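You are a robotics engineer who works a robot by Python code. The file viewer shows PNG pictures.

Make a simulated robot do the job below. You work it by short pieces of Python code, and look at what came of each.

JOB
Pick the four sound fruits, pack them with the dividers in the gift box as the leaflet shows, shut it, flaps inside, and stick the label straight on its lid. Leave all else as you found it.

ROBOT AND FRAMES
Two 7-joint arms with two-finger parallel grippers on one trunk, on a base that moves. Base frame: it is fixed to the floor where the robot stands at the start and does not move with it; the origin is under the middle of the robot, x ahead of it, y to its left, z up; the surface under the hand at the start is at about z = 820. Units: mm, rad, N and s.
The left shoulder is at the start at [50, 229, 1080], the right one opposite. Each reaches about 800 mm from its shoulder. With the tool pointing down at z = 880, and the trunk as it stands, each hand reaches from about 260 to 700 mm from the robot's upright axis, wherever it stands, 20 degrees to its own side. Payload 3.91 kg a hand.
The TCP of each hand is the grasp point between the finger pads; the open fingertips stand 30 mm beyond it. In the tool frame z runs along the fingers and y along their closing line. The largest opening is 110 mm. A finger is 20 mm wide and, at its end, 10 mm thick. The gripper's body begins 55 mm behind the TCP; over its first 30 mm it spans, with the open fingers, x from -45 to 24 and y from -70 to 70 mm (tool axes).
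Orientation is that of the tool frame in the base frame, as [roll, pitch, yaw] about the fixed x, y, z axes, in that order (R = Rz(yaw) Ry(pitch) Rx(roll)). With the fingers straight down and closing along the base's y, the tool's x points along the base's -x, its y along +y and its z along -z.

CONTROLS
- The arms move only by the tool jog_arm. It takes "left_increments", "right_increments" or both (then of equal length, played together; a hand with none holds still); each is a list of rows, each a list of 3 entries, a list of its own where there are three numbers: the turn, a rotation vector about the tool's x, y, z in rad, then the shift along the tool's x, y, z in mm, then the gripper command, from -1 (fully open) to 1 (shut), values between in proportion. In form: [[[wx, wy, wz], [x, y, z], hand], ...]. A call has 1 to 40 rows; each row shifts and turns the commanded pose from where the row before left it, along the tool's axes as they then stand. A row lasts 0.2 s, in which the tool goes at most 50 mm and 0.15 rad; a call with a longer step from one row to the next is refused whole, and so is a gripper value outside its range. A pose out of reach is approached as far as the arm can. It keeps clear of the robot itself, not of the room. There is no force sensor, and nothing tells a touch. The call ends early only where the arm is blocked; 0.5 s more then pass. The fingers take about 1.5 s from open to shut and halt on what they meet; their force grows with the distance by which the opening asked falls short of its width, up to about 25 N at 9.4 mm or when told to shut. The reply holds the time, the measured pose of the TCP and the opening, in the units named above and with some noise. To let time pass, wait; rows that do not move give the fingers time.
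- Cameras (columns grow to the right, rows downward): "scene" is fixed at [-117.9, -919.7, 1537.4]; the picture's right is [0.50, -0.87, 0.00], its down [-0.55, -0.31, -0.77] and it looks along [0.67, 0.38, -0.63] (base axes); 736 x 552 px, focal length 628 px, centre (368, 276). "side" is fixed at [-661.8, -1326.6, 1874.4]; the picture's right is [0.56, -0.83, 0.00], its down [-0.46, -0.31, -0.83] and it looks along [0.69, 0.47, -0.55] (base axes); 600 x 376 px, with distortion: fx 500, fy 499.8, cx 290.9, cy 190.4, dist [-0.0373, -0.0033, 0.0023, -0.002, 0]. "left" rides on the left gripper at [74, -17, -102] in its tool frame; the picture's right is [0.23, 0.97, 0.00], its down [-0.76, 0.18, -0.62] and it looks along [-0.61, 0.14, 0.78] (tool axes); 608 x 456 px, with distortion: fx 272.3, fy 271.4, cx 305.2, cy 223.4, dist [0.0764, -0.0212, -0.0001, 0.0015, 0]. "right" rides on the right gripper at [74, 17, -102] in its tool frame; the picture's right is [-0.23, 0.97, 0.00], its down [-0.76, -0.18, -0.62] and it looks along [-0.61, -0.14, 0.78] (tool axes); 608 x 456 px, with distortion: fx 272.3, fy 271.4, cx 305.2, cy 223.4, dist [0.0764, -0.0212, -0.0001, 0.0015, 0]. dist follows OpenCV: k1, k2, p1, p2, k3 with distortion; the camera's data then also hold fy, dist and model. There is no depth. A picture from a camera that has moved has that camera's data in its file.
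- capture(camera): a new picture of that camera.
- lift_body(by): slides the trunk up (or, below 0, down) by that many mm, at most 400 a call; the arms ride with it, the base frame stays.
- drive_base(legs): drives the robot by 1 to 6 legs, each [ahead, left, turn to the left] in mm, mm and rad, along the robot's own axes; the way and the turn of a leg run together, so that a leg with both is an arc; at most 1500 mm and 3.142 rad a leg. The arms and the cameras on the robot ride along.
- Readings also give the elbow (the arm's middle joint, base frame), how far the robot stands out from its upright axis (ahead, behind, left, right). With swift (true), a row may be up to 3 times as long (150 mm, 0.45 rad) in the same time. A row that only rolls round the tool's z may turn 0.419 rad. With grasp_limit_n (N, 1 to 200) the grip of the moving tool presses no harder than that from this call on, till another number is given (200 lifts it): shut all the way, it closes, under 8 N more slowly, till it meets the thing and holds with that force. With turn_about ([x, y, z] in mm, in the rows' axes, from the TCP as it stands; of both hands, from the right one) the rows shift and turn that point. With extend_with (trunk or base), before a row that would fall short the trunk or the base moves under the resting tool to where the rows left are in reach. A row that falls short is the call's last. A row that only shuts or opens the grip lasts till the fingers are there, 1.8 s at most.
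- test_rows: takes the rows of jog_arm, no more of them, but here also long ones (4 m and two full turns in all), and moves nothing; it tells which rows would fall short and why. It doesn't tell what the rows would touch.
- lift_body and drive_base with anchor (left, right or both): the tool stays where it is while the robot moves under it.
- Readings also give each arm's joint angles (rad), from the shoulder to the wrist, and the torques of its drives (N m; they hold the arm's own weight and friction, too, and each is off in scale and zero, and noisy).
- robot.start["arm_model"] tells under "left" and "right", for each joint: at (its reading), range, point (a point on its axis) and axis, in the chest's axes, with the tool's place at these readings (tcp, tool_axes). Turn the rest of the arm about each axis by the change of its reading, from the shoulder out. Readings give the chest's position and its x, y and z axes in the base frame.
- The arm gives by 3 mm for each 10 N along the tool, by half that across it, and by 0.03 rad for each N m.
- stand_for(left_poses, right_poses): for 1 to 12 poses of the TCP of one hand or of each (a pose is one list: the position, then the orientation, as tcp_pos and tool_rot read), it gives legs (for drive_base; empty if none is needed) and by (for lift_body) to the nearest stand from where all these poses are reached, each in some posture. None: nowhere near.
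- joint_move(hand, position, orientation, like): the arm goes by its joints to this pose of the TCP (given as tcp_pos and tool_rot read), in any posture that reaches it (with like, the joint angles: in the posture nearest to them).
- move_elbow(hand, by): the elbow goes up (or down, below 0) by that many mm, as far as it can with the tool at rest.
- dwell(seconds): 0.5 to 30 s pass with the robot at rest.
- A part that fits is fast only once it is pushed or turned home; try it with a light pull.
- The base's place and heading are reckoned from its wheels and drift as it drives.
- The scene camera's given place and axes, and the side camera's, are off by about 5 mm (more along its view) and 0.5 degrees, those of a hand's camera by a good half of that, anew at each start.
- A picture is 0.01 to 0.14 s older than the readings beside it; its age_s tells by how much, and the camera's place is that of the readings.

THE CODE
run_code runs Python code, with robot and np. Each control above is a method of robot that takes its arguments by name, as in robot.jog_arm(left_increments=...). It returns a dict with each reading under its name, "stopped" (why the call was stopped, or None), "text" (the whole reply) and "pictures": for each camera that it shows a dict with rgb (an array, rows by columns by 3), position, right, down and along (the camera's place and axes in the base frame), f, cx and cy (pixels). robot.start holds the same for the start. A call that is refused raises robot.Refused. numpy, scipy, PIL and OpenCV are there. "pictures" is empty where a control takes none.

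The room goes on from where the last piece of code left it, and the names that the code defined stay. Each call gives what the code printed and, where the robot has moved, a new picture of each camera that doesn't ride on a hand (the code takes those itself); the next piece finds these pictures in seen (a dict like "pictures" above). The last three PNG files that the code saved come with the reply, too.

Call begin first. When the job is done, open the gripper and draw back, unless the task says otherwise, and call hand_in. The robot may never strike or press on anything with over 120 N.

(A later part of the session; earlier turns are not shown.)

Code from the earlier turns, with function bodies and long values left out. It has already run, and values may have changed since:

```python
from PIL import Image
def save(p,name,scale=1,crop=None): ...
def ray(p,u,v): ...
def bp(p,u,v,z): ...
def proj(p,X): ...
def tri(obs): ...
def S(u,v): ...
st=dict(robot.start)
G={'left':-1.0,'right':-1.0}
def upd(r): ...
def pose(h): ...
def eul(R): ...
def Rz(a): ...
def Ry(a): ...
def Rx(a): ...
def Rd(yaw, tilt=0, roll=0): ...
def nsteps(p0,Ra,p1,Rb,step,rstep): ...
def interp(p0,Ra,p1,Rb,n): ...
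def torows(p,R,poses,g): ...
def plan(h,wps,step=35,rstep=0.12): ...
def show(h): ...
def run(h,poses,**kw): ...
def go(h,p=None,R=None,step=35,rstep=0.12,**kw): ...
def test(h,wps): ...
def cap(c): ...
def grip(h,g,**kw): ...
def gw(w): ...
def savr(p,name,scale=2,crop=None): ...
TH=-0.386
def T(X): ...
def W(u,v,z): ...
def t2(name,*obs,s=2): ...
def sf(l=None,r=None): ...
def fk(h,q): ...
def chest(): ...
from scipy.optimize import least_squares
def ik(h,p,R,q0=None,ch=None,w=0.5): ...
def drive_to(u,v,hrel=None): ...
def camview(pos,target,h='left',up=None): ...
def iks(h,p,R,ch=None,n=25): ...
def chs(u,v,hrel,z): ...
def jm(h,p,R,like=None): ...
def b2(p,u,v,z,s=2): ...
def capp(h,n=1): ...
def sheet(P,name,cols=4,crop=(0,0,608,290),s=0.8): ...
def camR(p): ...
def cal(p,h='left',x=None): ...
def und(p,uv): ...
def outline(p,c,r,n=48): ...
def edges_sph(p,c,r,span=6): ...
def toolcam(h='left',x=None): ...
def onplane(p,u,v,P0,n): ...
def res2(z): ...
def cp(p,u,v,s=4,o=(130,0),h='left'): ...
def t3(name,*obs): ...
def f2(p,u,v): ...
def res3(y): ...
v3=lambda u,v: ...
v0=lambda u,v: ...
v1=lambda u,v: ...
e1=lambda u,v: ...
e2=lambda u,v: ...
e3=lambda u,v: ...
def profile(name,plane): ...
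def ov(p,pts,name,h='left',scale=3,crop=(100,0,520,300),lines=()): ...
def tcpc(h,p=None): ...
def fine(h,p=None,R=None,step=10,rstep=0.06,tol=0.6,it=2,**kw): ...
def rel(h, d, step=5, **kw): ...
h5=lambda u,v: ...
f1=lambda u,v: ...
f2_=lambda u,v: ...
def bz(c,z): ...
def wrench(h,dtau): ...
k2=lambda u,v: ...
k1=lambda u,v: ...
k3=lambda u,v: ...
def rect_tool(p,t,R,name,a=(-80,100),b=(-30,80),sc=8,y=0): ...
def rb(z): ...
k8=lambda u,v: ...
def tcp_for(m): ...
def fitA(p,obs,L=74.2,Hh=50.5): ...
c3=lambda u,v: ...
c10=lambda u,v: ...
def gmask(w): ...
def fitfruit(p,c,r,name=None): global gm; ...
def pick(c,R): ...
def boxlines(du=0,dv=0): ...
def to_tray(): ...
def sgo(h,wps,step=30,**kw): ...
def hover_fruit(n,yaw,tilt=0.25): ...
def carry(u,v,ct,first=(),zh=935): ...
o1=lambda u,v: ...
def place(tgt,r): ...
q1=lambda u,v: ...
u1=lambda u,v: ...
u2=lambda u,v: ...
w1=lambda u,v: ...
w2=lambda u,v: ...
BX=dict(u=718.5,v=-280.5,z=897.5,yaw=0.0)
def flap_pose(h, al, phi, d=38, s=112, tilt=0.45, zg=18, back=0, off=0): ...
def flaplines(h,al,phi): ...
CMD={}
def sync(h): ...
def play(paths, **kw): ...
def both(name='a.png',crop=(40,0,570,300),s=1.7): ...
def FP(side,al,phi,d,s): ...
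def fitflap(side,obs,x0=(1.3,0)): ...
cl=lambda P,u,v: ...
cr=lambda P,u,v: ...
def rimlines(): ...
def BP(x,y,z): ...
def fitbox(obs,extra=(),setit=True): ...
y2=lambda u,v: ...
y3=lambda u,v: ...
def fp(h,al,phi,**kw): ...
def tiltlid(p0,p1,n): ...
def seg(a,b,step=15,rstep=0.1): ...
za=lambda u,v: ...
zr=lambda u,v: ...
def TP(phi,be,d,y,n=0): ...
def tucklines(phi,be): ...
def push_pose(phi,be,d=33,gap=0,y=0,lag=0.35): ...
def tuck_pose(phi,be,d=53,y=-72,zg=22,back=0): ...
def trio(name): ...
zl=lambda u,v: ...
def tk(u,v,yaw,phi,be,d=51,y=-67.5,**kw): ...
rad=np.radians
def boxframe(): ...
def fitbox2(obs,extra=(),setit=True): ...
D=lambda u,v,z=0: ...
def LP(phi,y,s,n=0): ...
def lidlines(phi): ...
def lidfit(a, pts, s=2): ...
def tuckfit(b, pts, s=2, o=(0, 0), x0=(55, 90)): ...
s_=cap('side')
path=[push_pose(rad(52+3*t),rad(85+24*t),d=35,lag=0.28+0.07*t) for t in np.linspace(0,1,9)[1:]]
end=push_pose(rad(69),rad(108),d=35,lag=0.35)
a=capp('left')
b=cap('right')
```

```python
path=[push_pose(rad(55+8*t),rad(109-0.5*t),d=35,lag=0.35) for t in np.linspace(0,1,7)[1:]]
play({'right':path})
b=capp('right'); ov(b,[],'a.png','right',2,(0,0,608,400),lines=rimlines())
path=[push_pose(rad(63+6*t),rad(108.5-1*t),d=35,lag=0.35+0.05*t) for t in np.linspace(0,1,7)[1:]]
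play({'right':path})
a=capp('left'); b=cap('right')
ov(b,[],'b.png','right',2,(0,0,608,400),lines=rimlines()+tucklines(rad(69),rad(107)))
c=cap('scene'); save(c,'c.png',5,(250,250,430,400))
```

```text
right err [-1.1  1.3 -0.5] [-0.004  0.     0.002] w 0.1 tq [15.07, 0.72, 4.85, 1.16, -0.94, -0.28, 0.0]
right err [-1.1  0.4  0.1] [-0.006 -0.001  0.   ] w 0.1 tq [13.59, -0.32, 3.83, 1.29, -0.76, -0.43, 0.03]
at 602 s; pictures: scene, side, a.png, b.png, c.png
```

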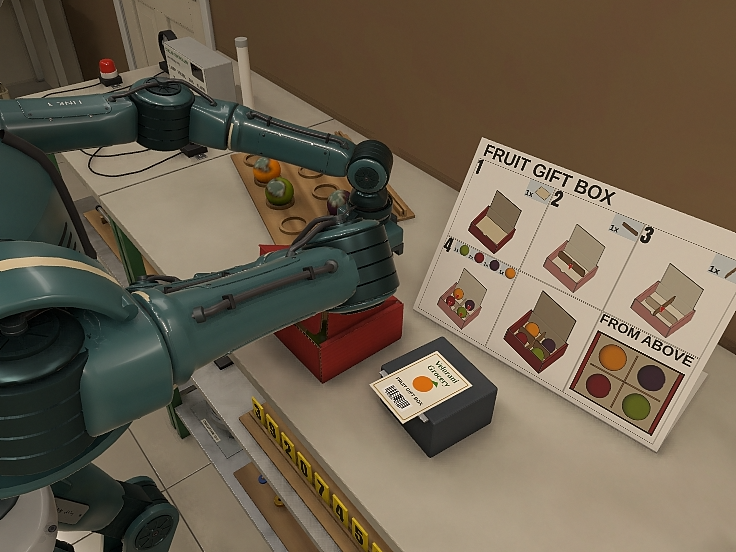

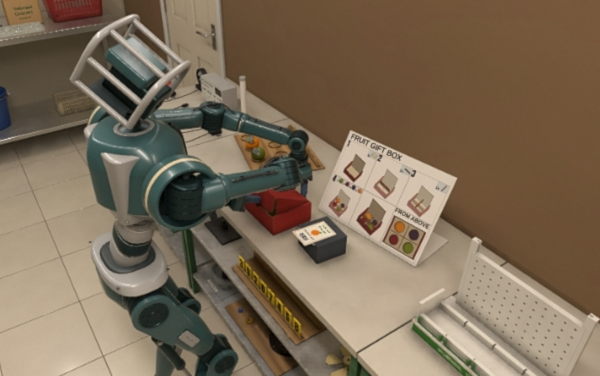

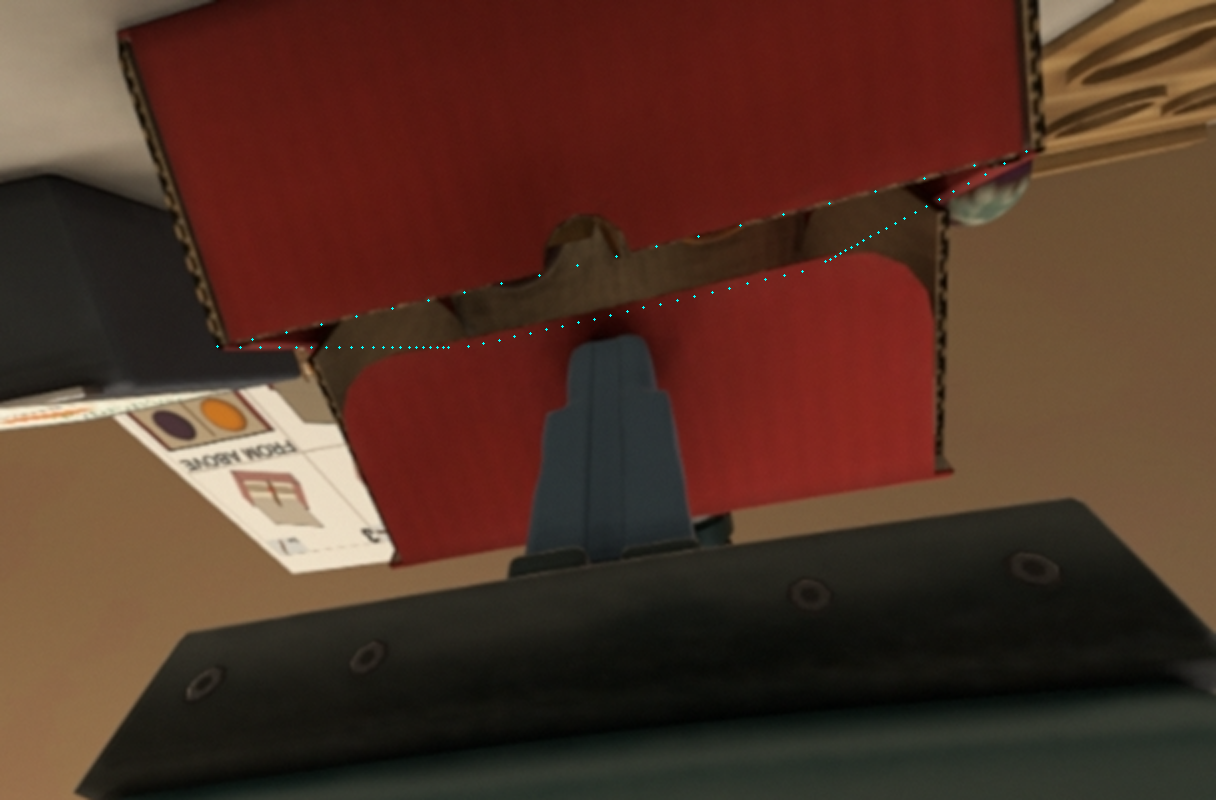

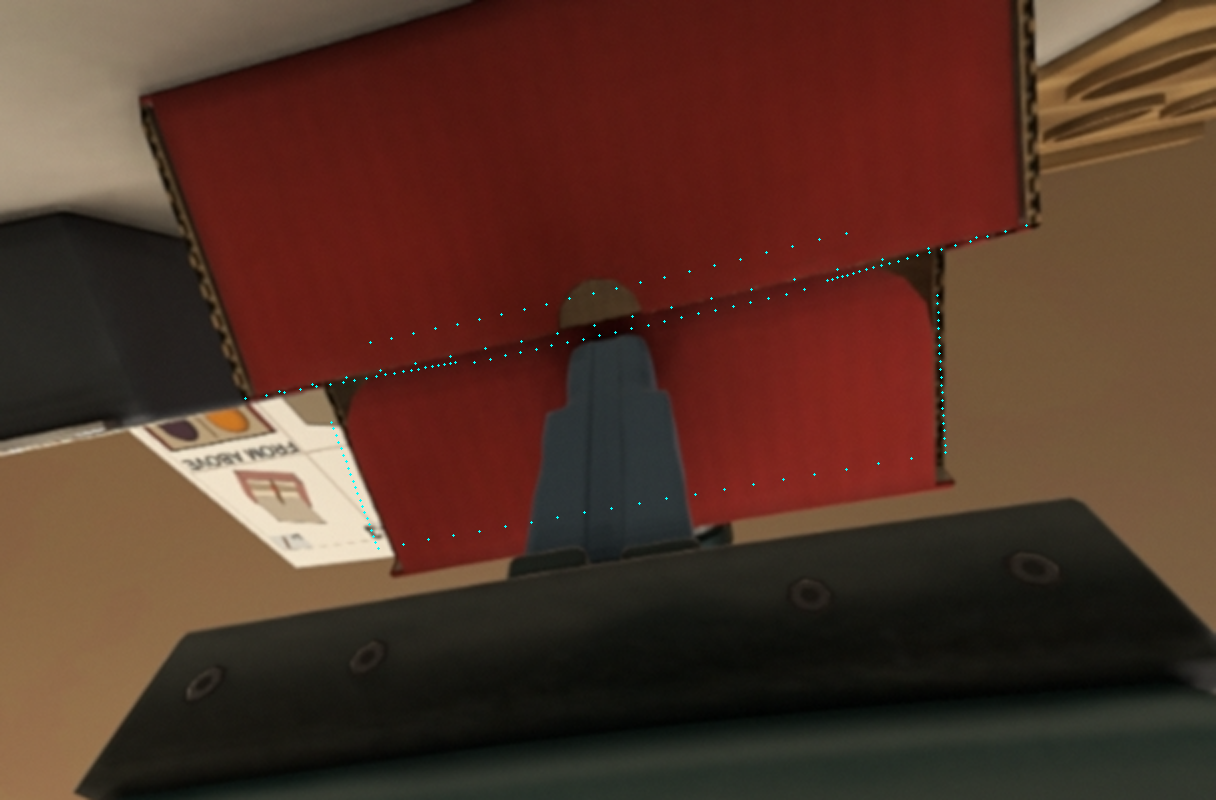

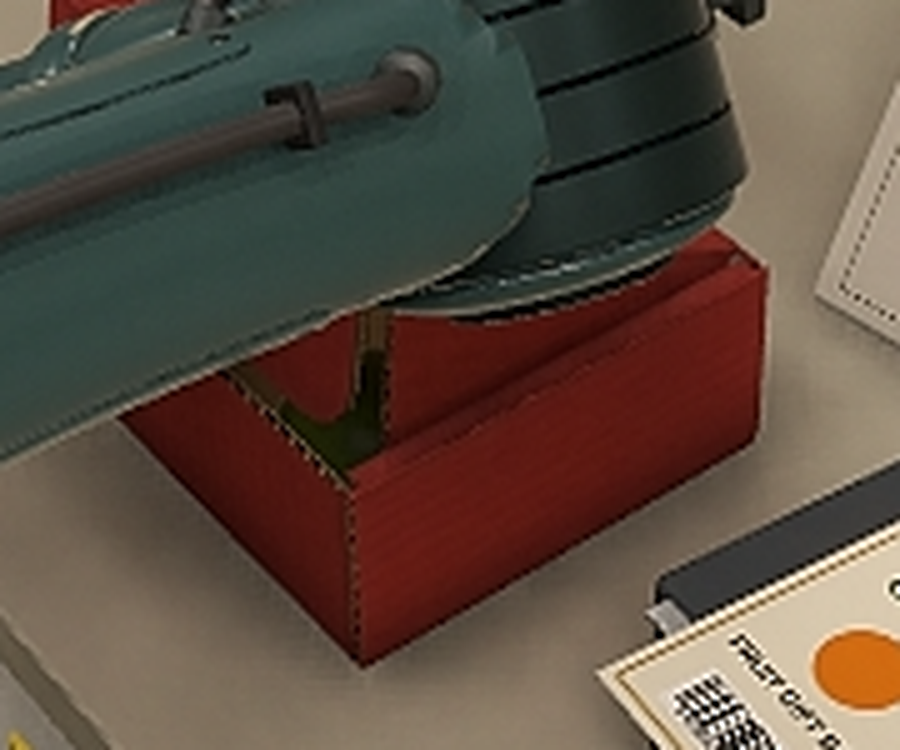

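```python
p,R=CMD['right']
tq0=np.array(st['right_joint torques'])
tg=(p+D(-0.5,-1.0,-7),R)
play({'right':seg(CMD['right'],tg,2)})
a=capp('left'); b=cap('right')
print(wrench('right',np.array(st['right_joint torques'])-tq0))
save(b,'b.png',4,(150,80,500,300))
c=cap('scene'); save(c,'c.png',5,(250,250,430,400))
```

```text
right err [-1.1 -1.   0.2] [-0.004 -0.001 -0.001] w 0.1 tq [13.23, 0.45, 3.85, 1.67, -0.67, -0.56, 0.04]
[0.7 0.5 0.1]
at 604 s; pictures: scene, side, b.png, c.png
```

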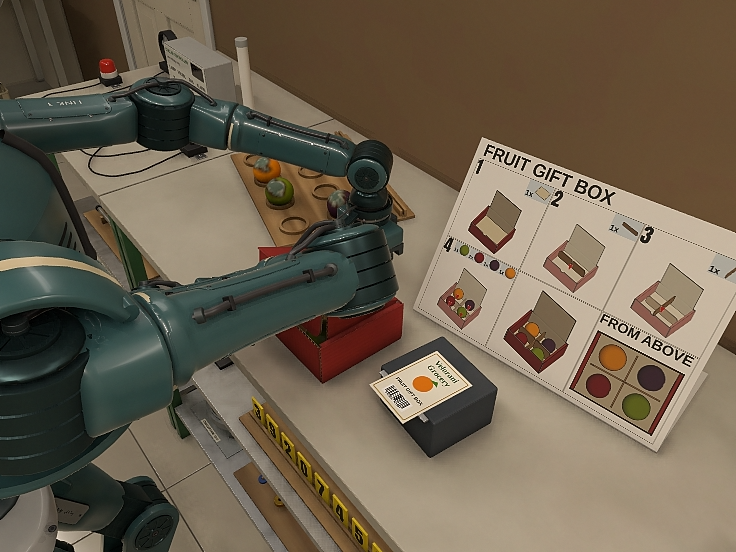

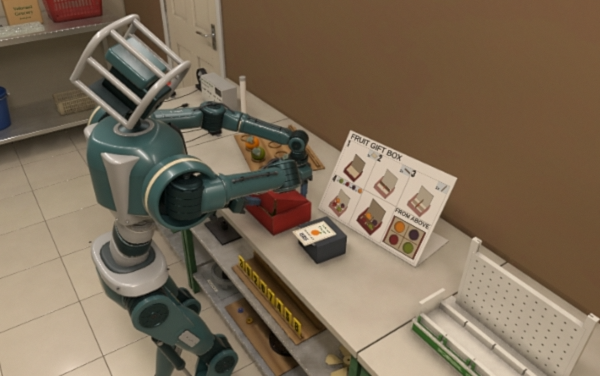

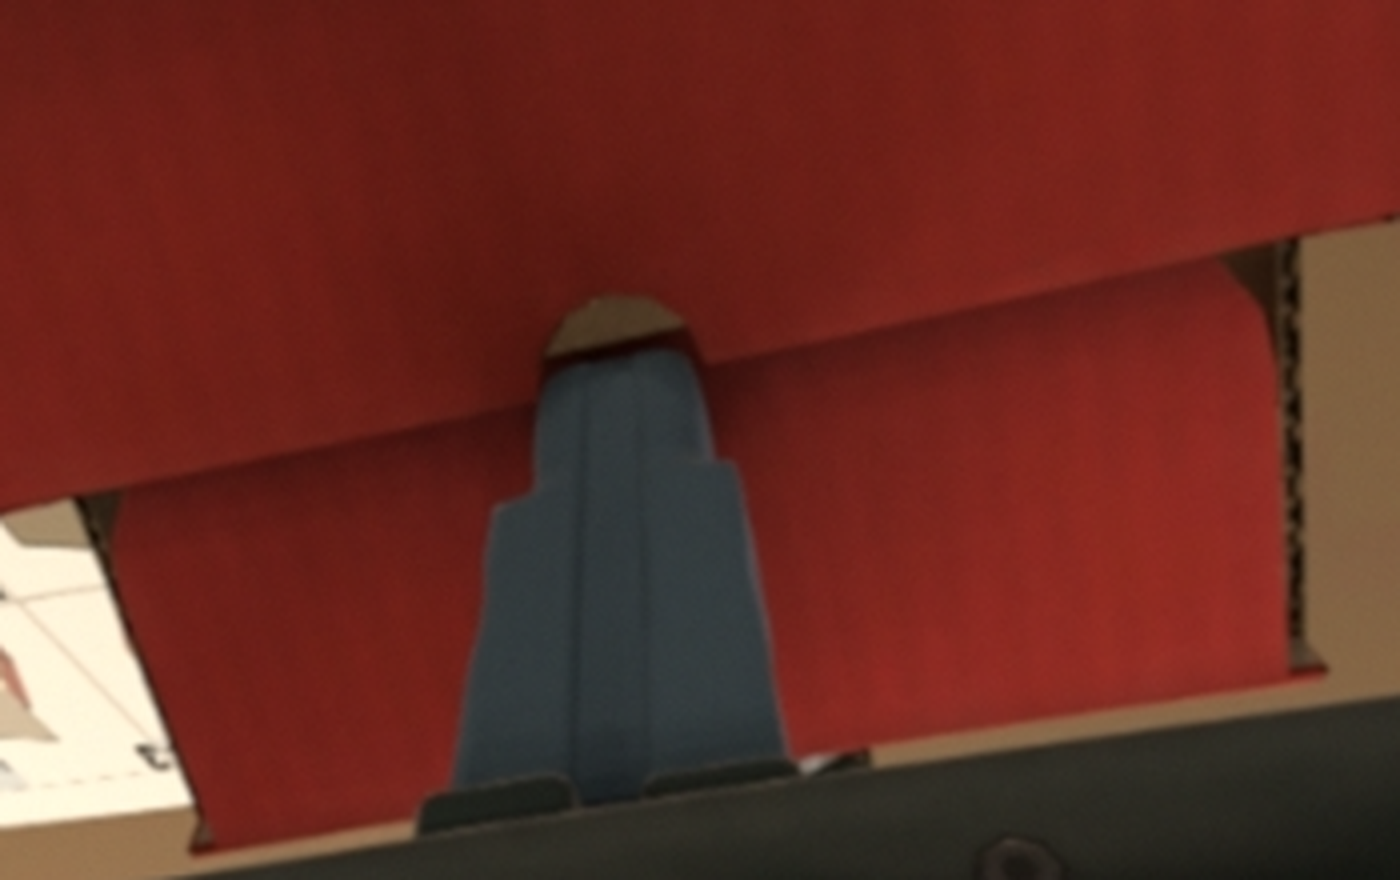

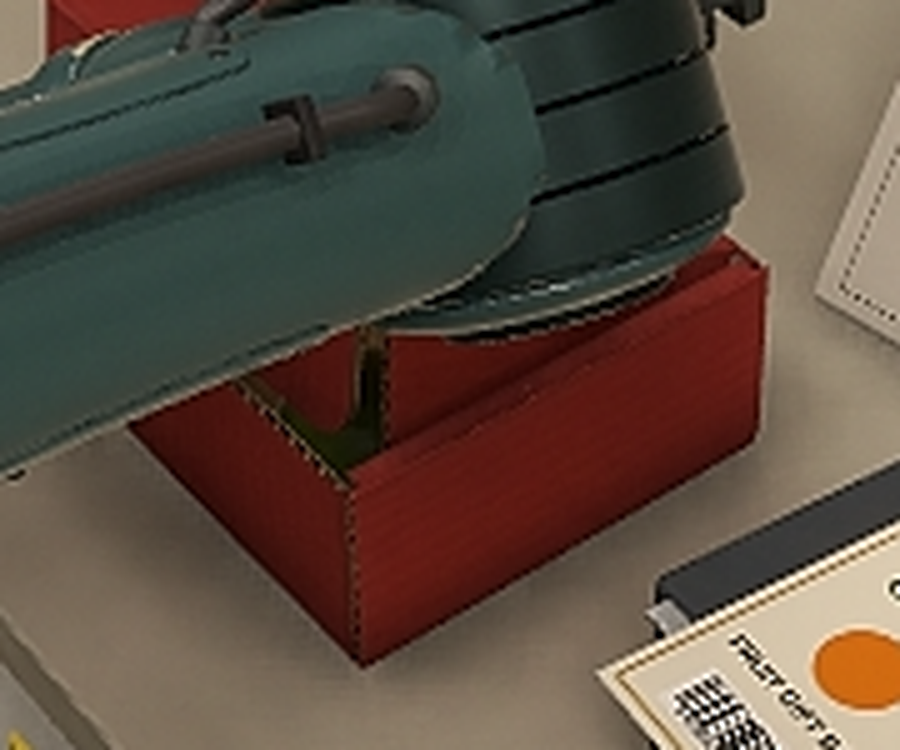

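```python
p,R=CMD['right']
t1=(p+D(0,0,-2),R); t2=(p+D(-9,0,-2),R)
play({'right':seg(CMD['right'],t1,1)+seg(t1,t2,1.5)})
b=capp('right')
save(b,'b.png',4,(150,80,500,300))
c=cap('scene'); save(c,'c.png',5,(250,250,430,400))
```

```text
right err [-2.4  0.7 -0.9] [-0.005  0.     0.001] w 0.1 tq [12.89, -1.1, 4.61, 1.98, -0.8, -0.45, 0.02]
at 607 s; pictures: scene, side, b.png, c.png
```

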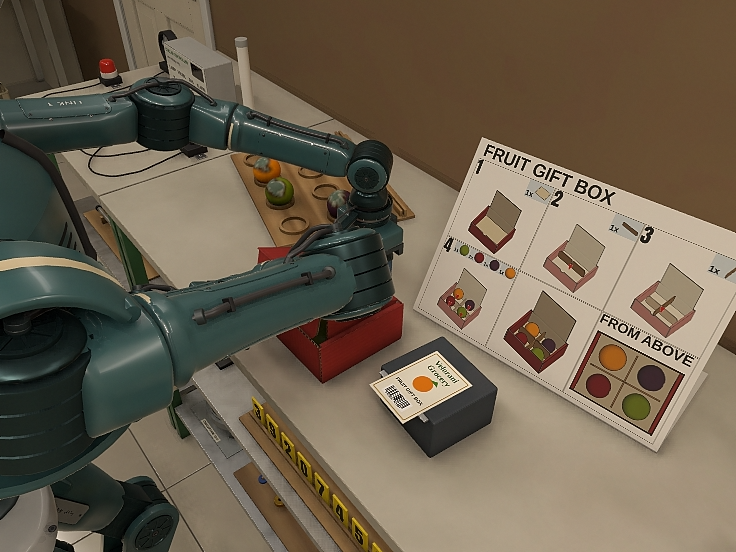

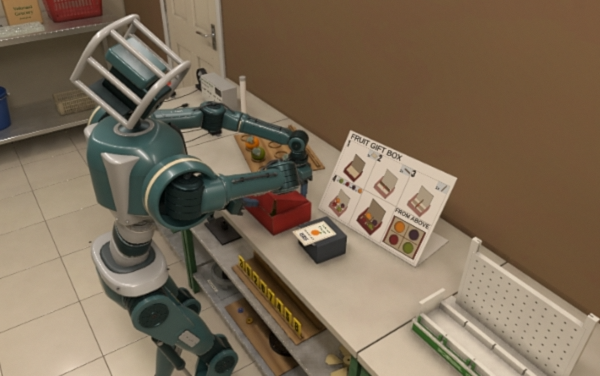

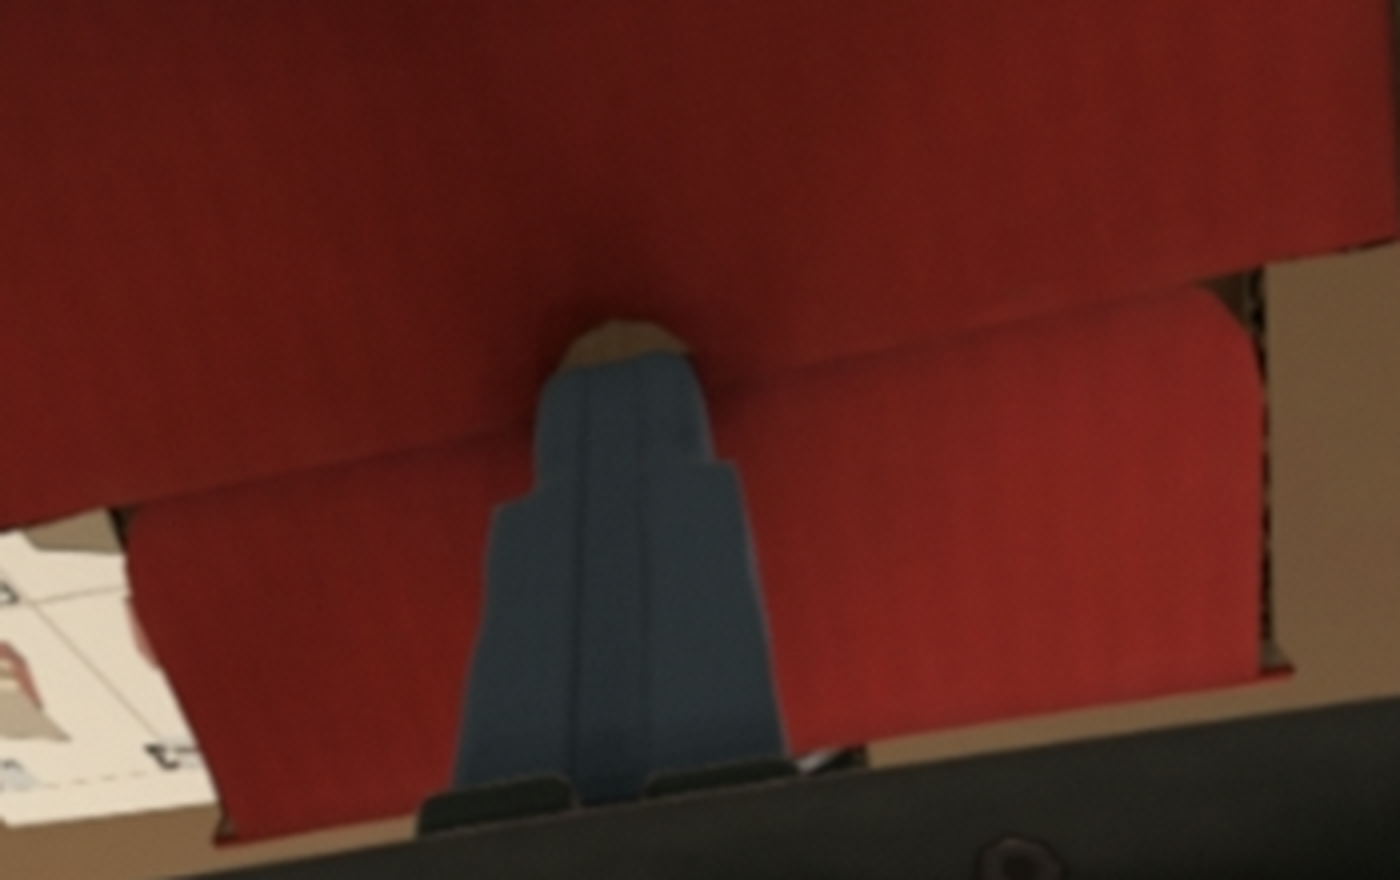

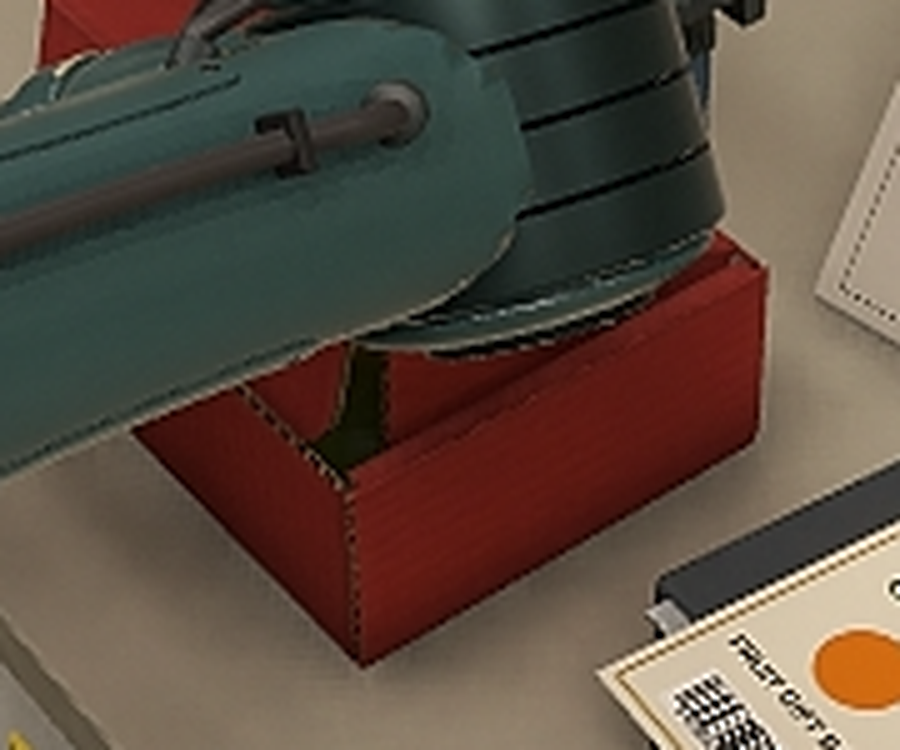

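```python
p,R=CMD['right']
t1=(p+D(-6,0,0),R); t2=(p+D(-20,0,12),R)
play({'right':seg(CMD['right'],t1,2)+seg(t1,t2,6)})
b=capp('right'); a=cap('left')
save(b,'b.png',4,(150,60,500,280))
save(a,'a.png',2,(0,0,608,400))
```

```text
right err [-1.4 -0.4 -0.9] [-0.002  0.     0.   ] w 0.1 tq [12.53, -1.3, 4.66, 2.93, -0.7, -0.47, -0.01]
at 609 s; pictures: scene, side, b.png, a.png
```

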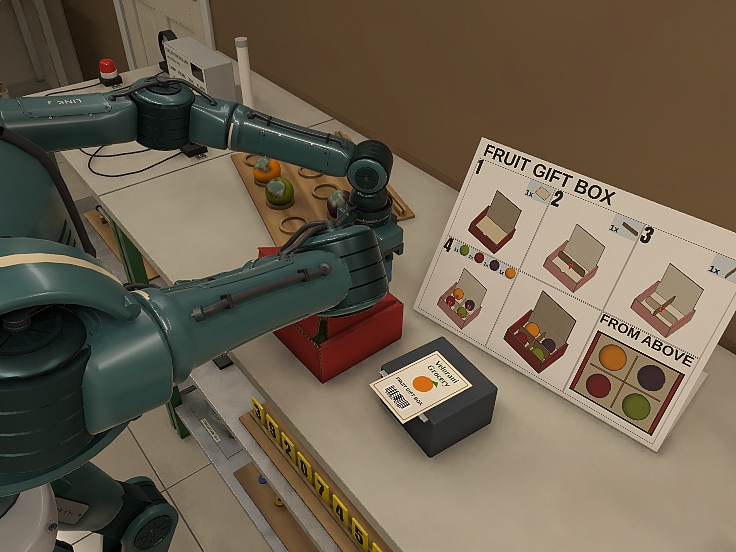

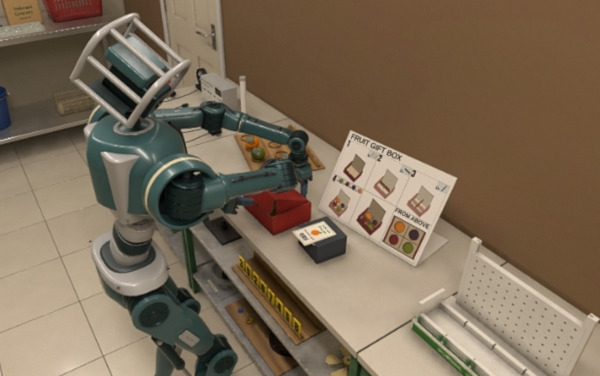

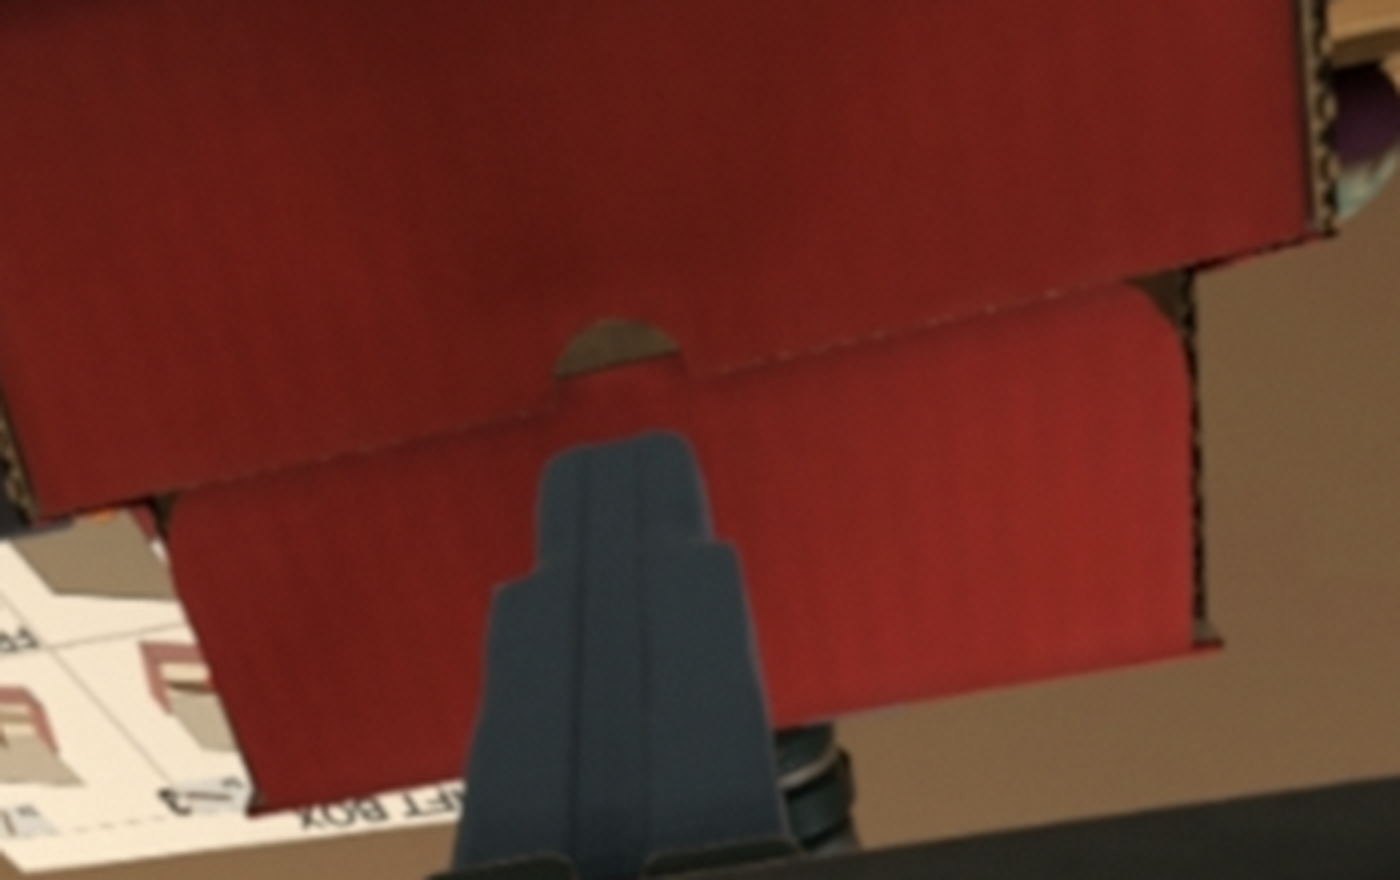

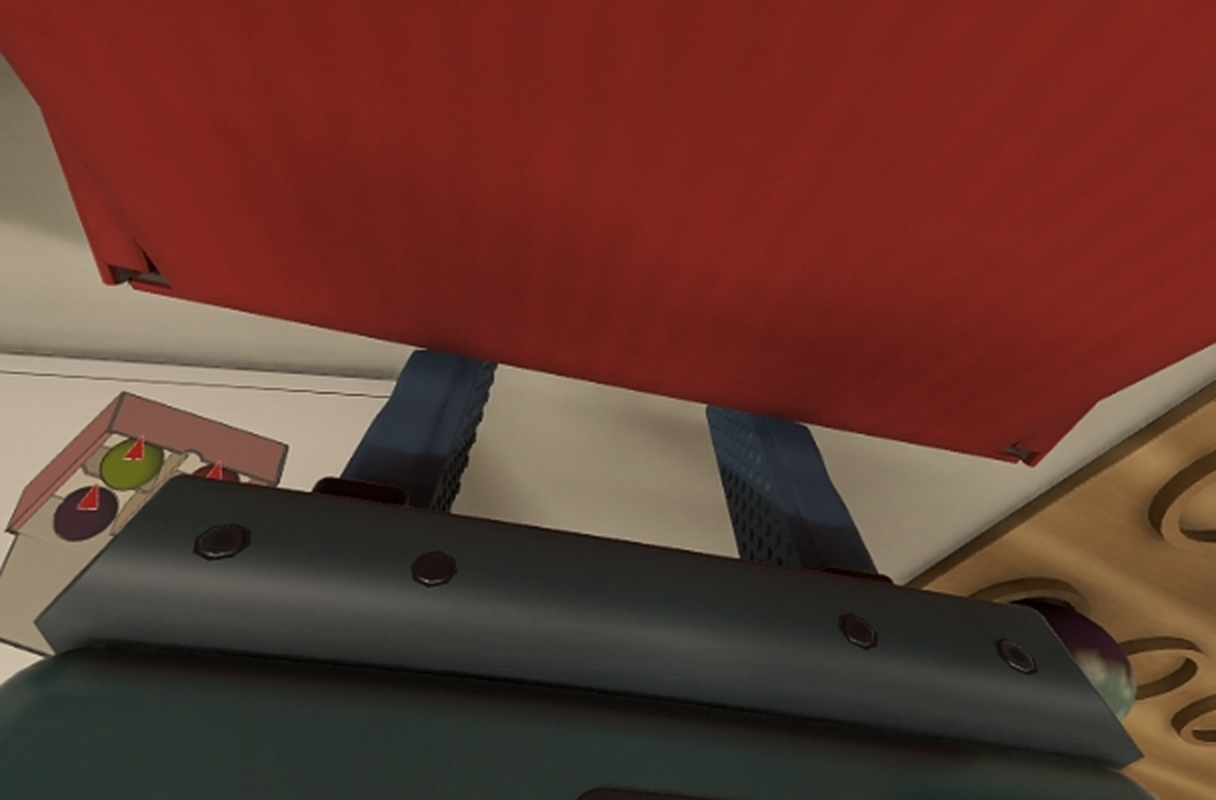

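```python
def lid_press(phi,s=128,gap=0,y=0,tilt=0.75):
    R=Rd(TH+BX['yaw'],tilt)
    return LP(phi,y,s,1.5+gap)-R@[9,0,28.5],R
p,R=CMD['right']
t1=(p+D(0,0,85),Rd(TH+BX['yaw'],0.9))
t2=lid_press(rad(68),gap=22); t3_=lid_press(rad(68),gap=3)
print(T(t1[0]),T(t2[0]),test('right',[t1,t2,t3_,lid_press(rad(90))]))
play({'right':seg(CMD['right'],t1,20)+seg(t1,t2,15)+seg(t2,t3_,7)})
tq0=np.array(st['right_joint torques'])
play({'right':[lid_press(rad(f)) for f in np.linspace(68,82,10)]})
b=capp('right')
print(wrench('right',np.array(st['right_joint torques'])-tq0))
save(b,'b.png',2)
```

```text
[ 519.4 -278.8 1008.1] [ 597.1 -277.5  994.2] every row is in reach
right err [-0.6 -0.2 -0.2] [0.    0.    0.004] w 0.1 tq [13.91, 0.29, 4.94, 0.86, -0.29, -0.02, -0.03]
right err [-1.4  0.8 -1.2] [0.001 0.001 0.002] w 0.1 tq [15.35, -0.04, 5.22, 0.91, -0.87, -0.22, 0.04]
[ 0.5  1.9 -4.7]
at 616 s; pictures: scene, side, b.png
```

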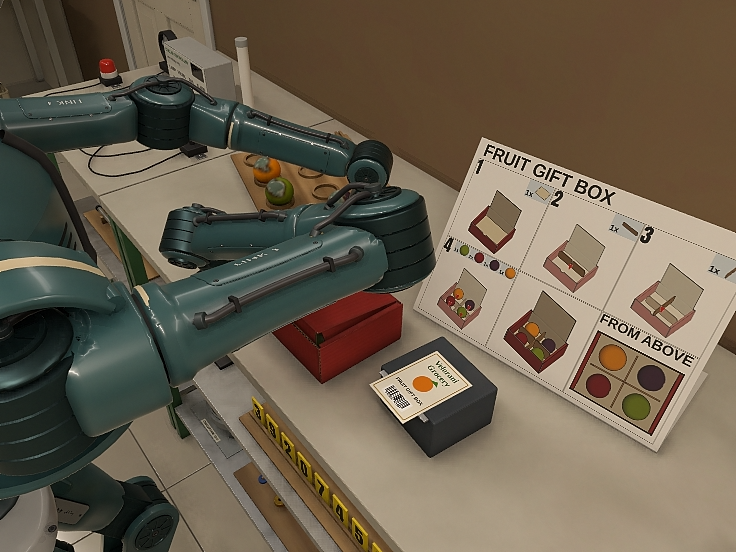

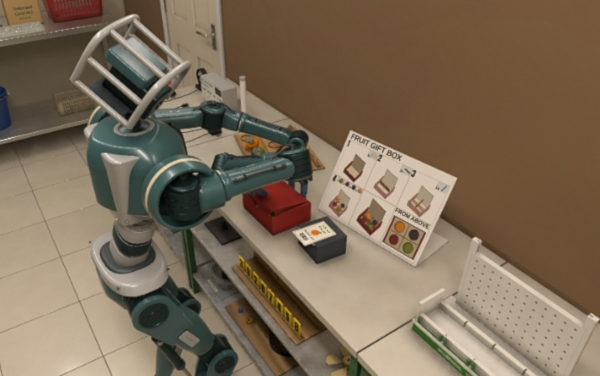

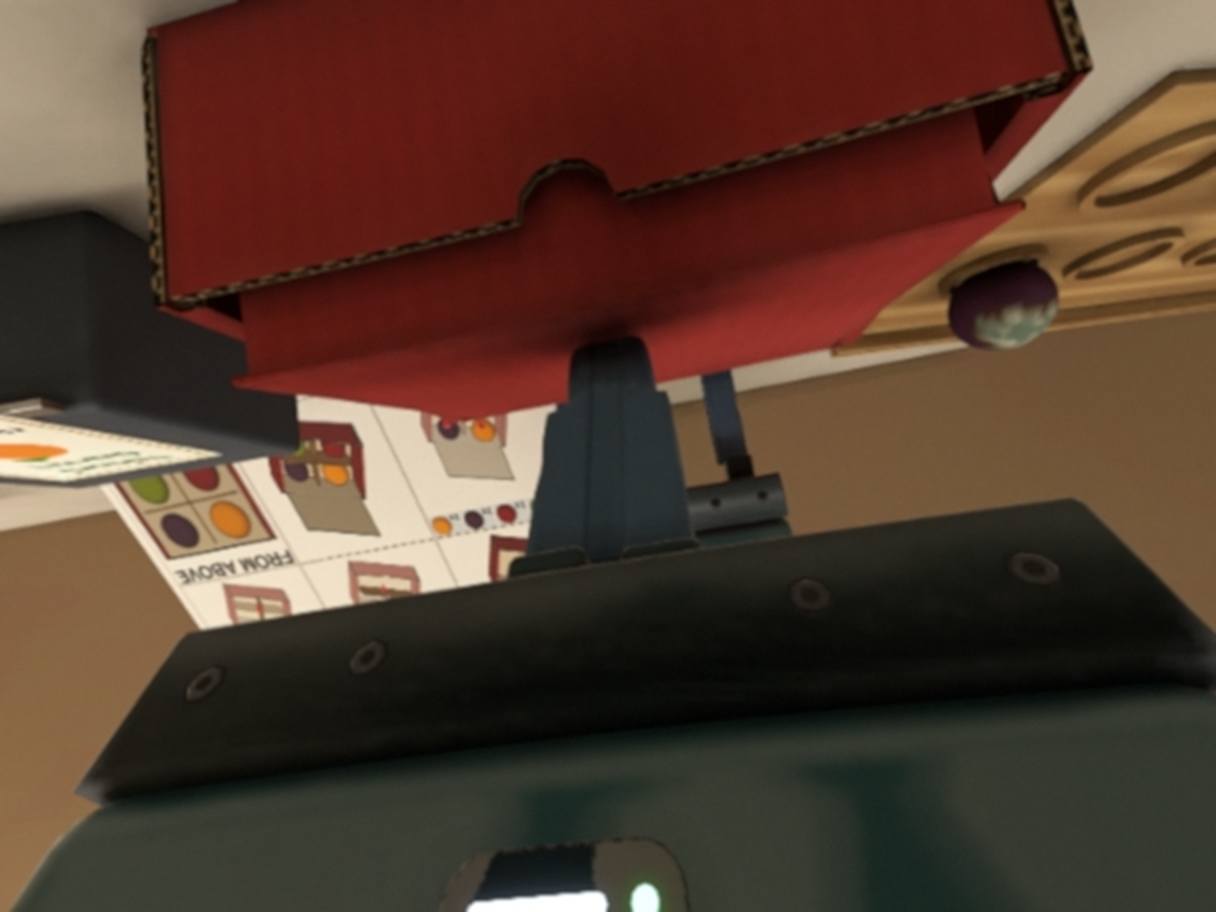

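```python
p,R=pose('left')
sgo('left',[(p+D(5,0,0),R),(p+D(8,0,90),R)],step=15)
G['left']=gw(14)
sgo('left',[(W(700,-170,1010),Rd(TH-0.6,0.25)),(W(610,-120,965),Rd(TH-1.3,0.6))])
a=capp('left'); show('left')
ov(a,[],'a.png','left',3,(100,0,520,300),lines=rimlines())
```

```text
left pos [ 521.2 -340.7  963.1] z [-0.07  -0.566 -0.821] y [ 0.993 -0.12  -0.002] w 13.7 q [ 1.34  1.06 -1.57  1.91  1.74 -0.9  -0.62] chest 1205.6
at 622 s; pictures: scene, side, a.png
```

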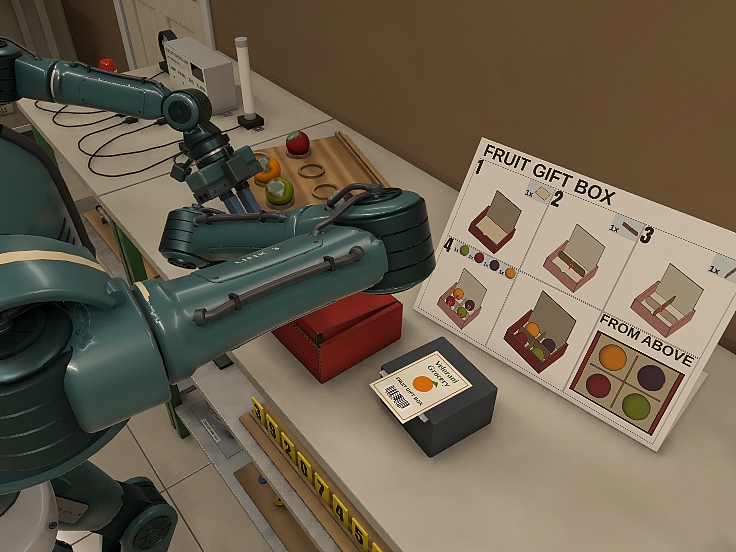

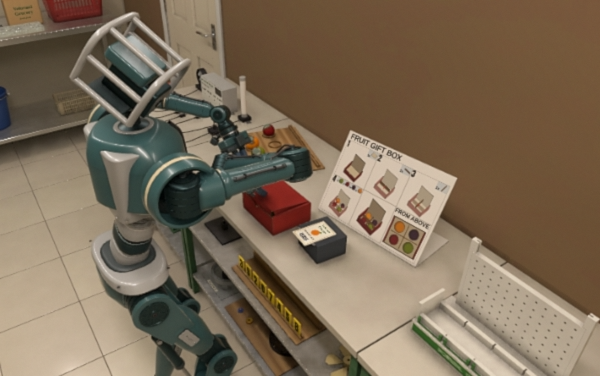

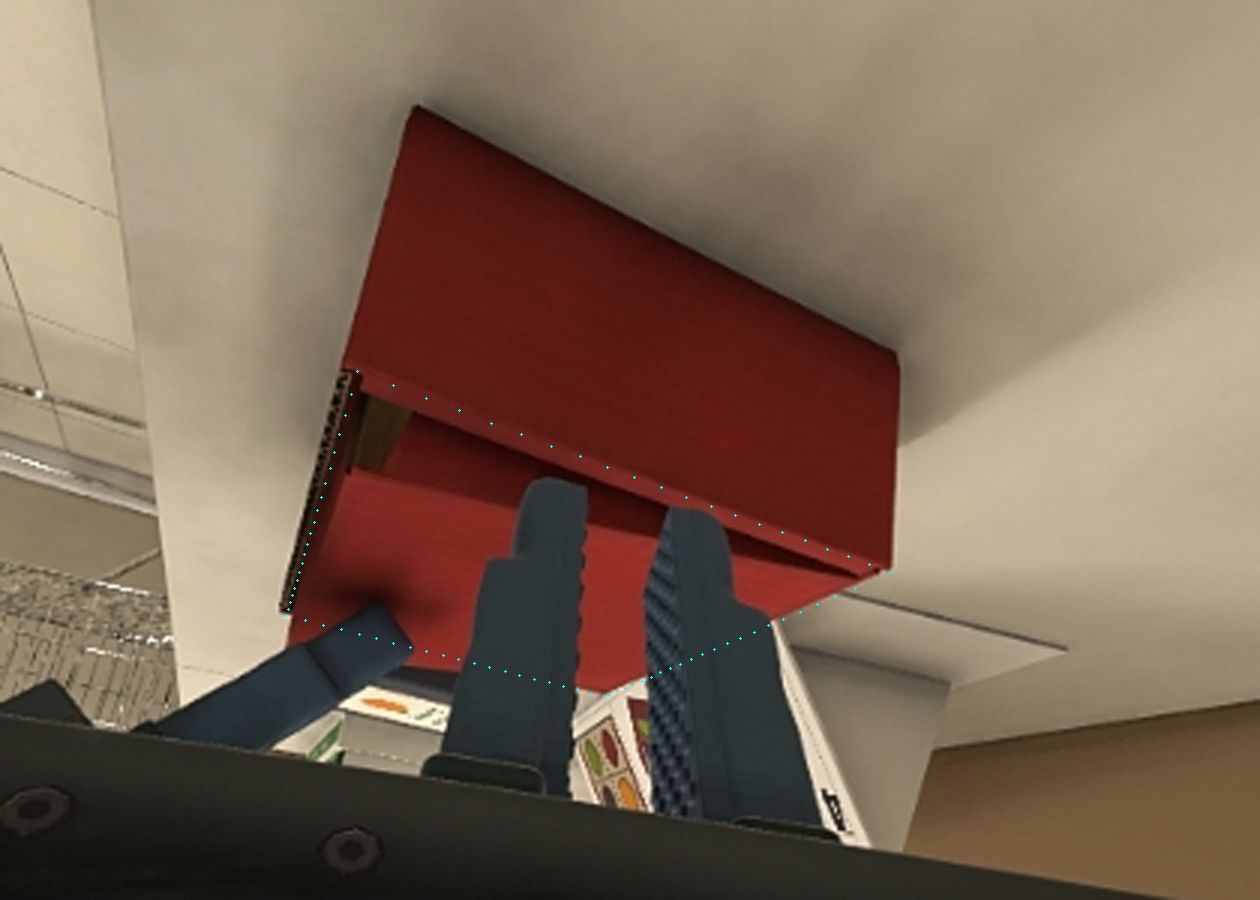

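```python
def lidedge(phi): return [(LP(phi,89.5,0,1.5),LP(phi,89.5,149,1.5)),(LP(phi,89.5,149,1.5),LP(phi,-89.5,149,1.5))]
tq0=np.array(st['right_joint torques'])
play({'right':[lid_press(rad(f)) for f in np.linspace(82,90,9)[1:]]})
a=capp('left'); b=cap('right')
print(wrench('right',np.array(st['right_joint torques'])-tq0))
save(a,'a.png',4,(170,60,420,260))
save(b,'b.png',2)
```

```text
right err [-1.   0.6 -1.1] [0.001 0.003 0.004] w 0.1 tq [14.58, -0.45, 5.17, 0.9, -0.76, -0.06, -0.04]
[0.1 0.1 1. ]
at 624 s; pictures: scene, side, a.png, b.png
```

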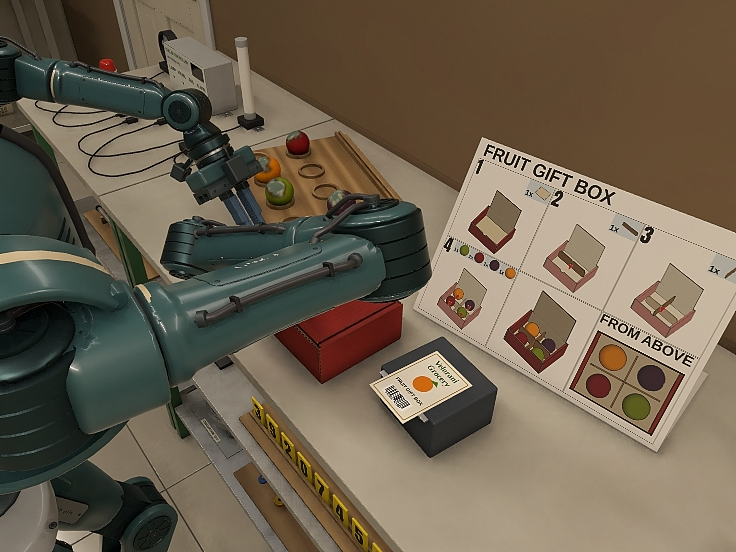

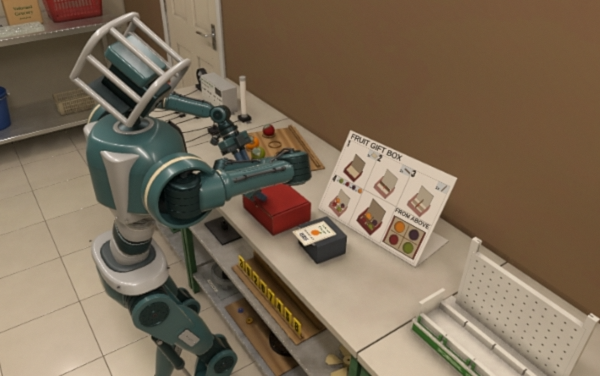

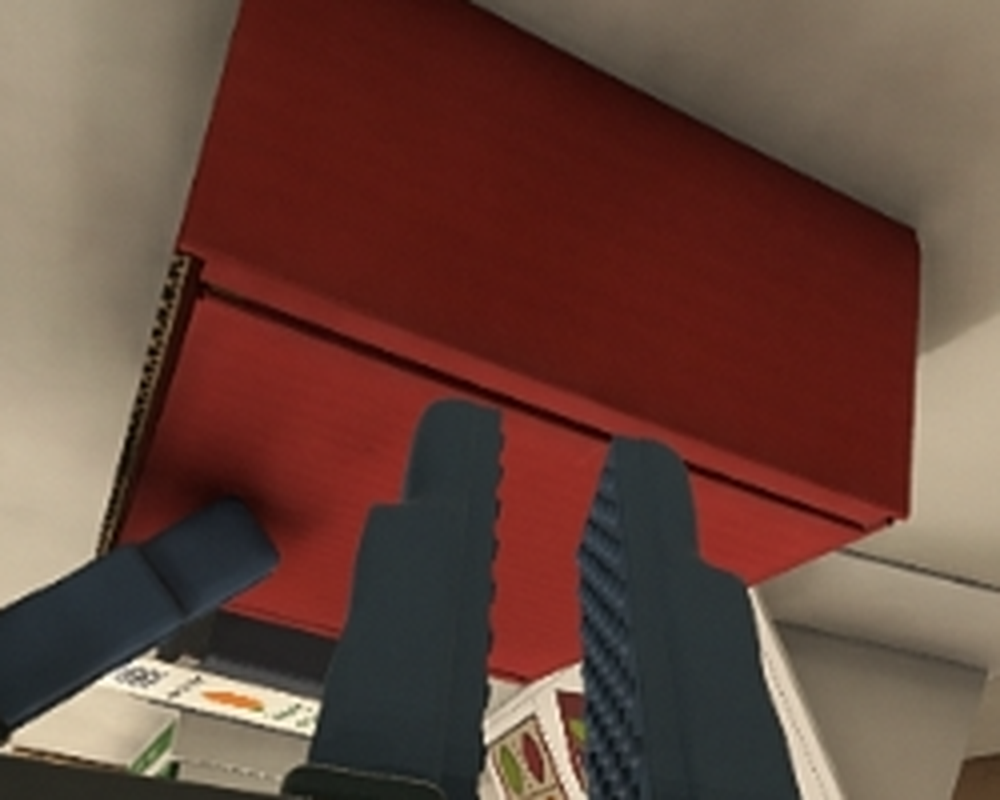

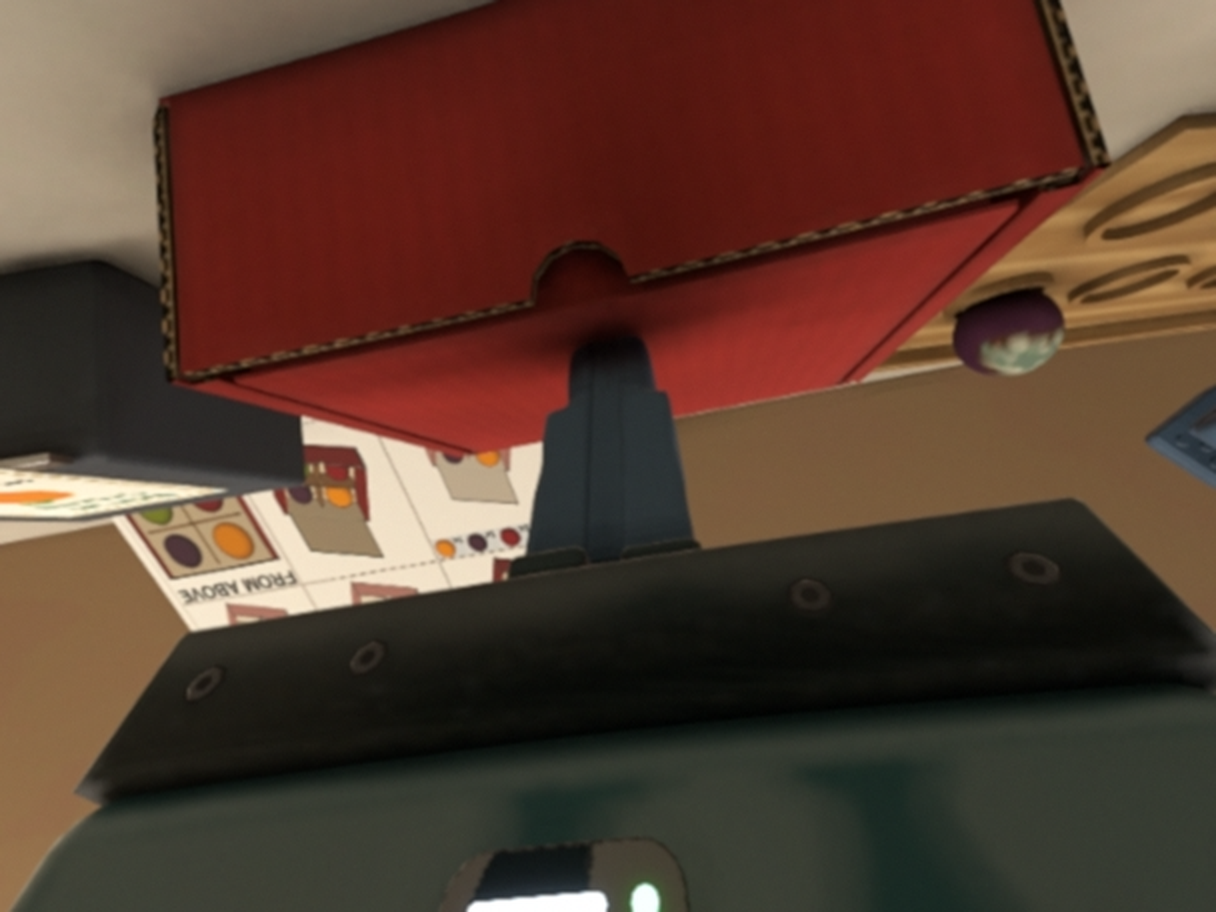

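```python
tq0=np.array(st['right_joint torques'])
play({'right':[lid_press(rad(f)) for f in (90.5,91)]})
a1=capp('left'); print(wrench('right',np.array(st['right_joint torques'])-tq0))
play({'right':[lid_press(rad(90),gap=g) for g in (0,3,6,10,15,22,30)]})
upd(robot.dwell(seconds=3))
a=capp('left'); b=cap('right')
im=Image.new('RGB',(1600,700))
im.paste(Image.fromarray(a1['rgb']).crop((200,100,300,188)).resize((800,700),Image.LANCZOS),(0,0))
im.paste(Image.fromarray(a['rgb']).crop((200,100,300,188)).resize((800,700),Image.LANCZOS),(800,0)); im.save('a.png')
save(b,'b.png',2)
```

```text
right err [-1.5  1.2 -1.2] [-0.001  0.002  0.003] w 0.1 tq [14.01, -0.64, 4.32, 1.14, -0.6, -0.06, 0.03]
[1.6 0.7 0.3]
right err [-2.1 -0.1 -0.9] [0.    0.003 0.003] w 0.1 tq [15.99, 0.58, 5.66, 0.99, -0.74, -0.24, -0.02]
at 631 s; pictures: scene, side, a.png, b.png
```

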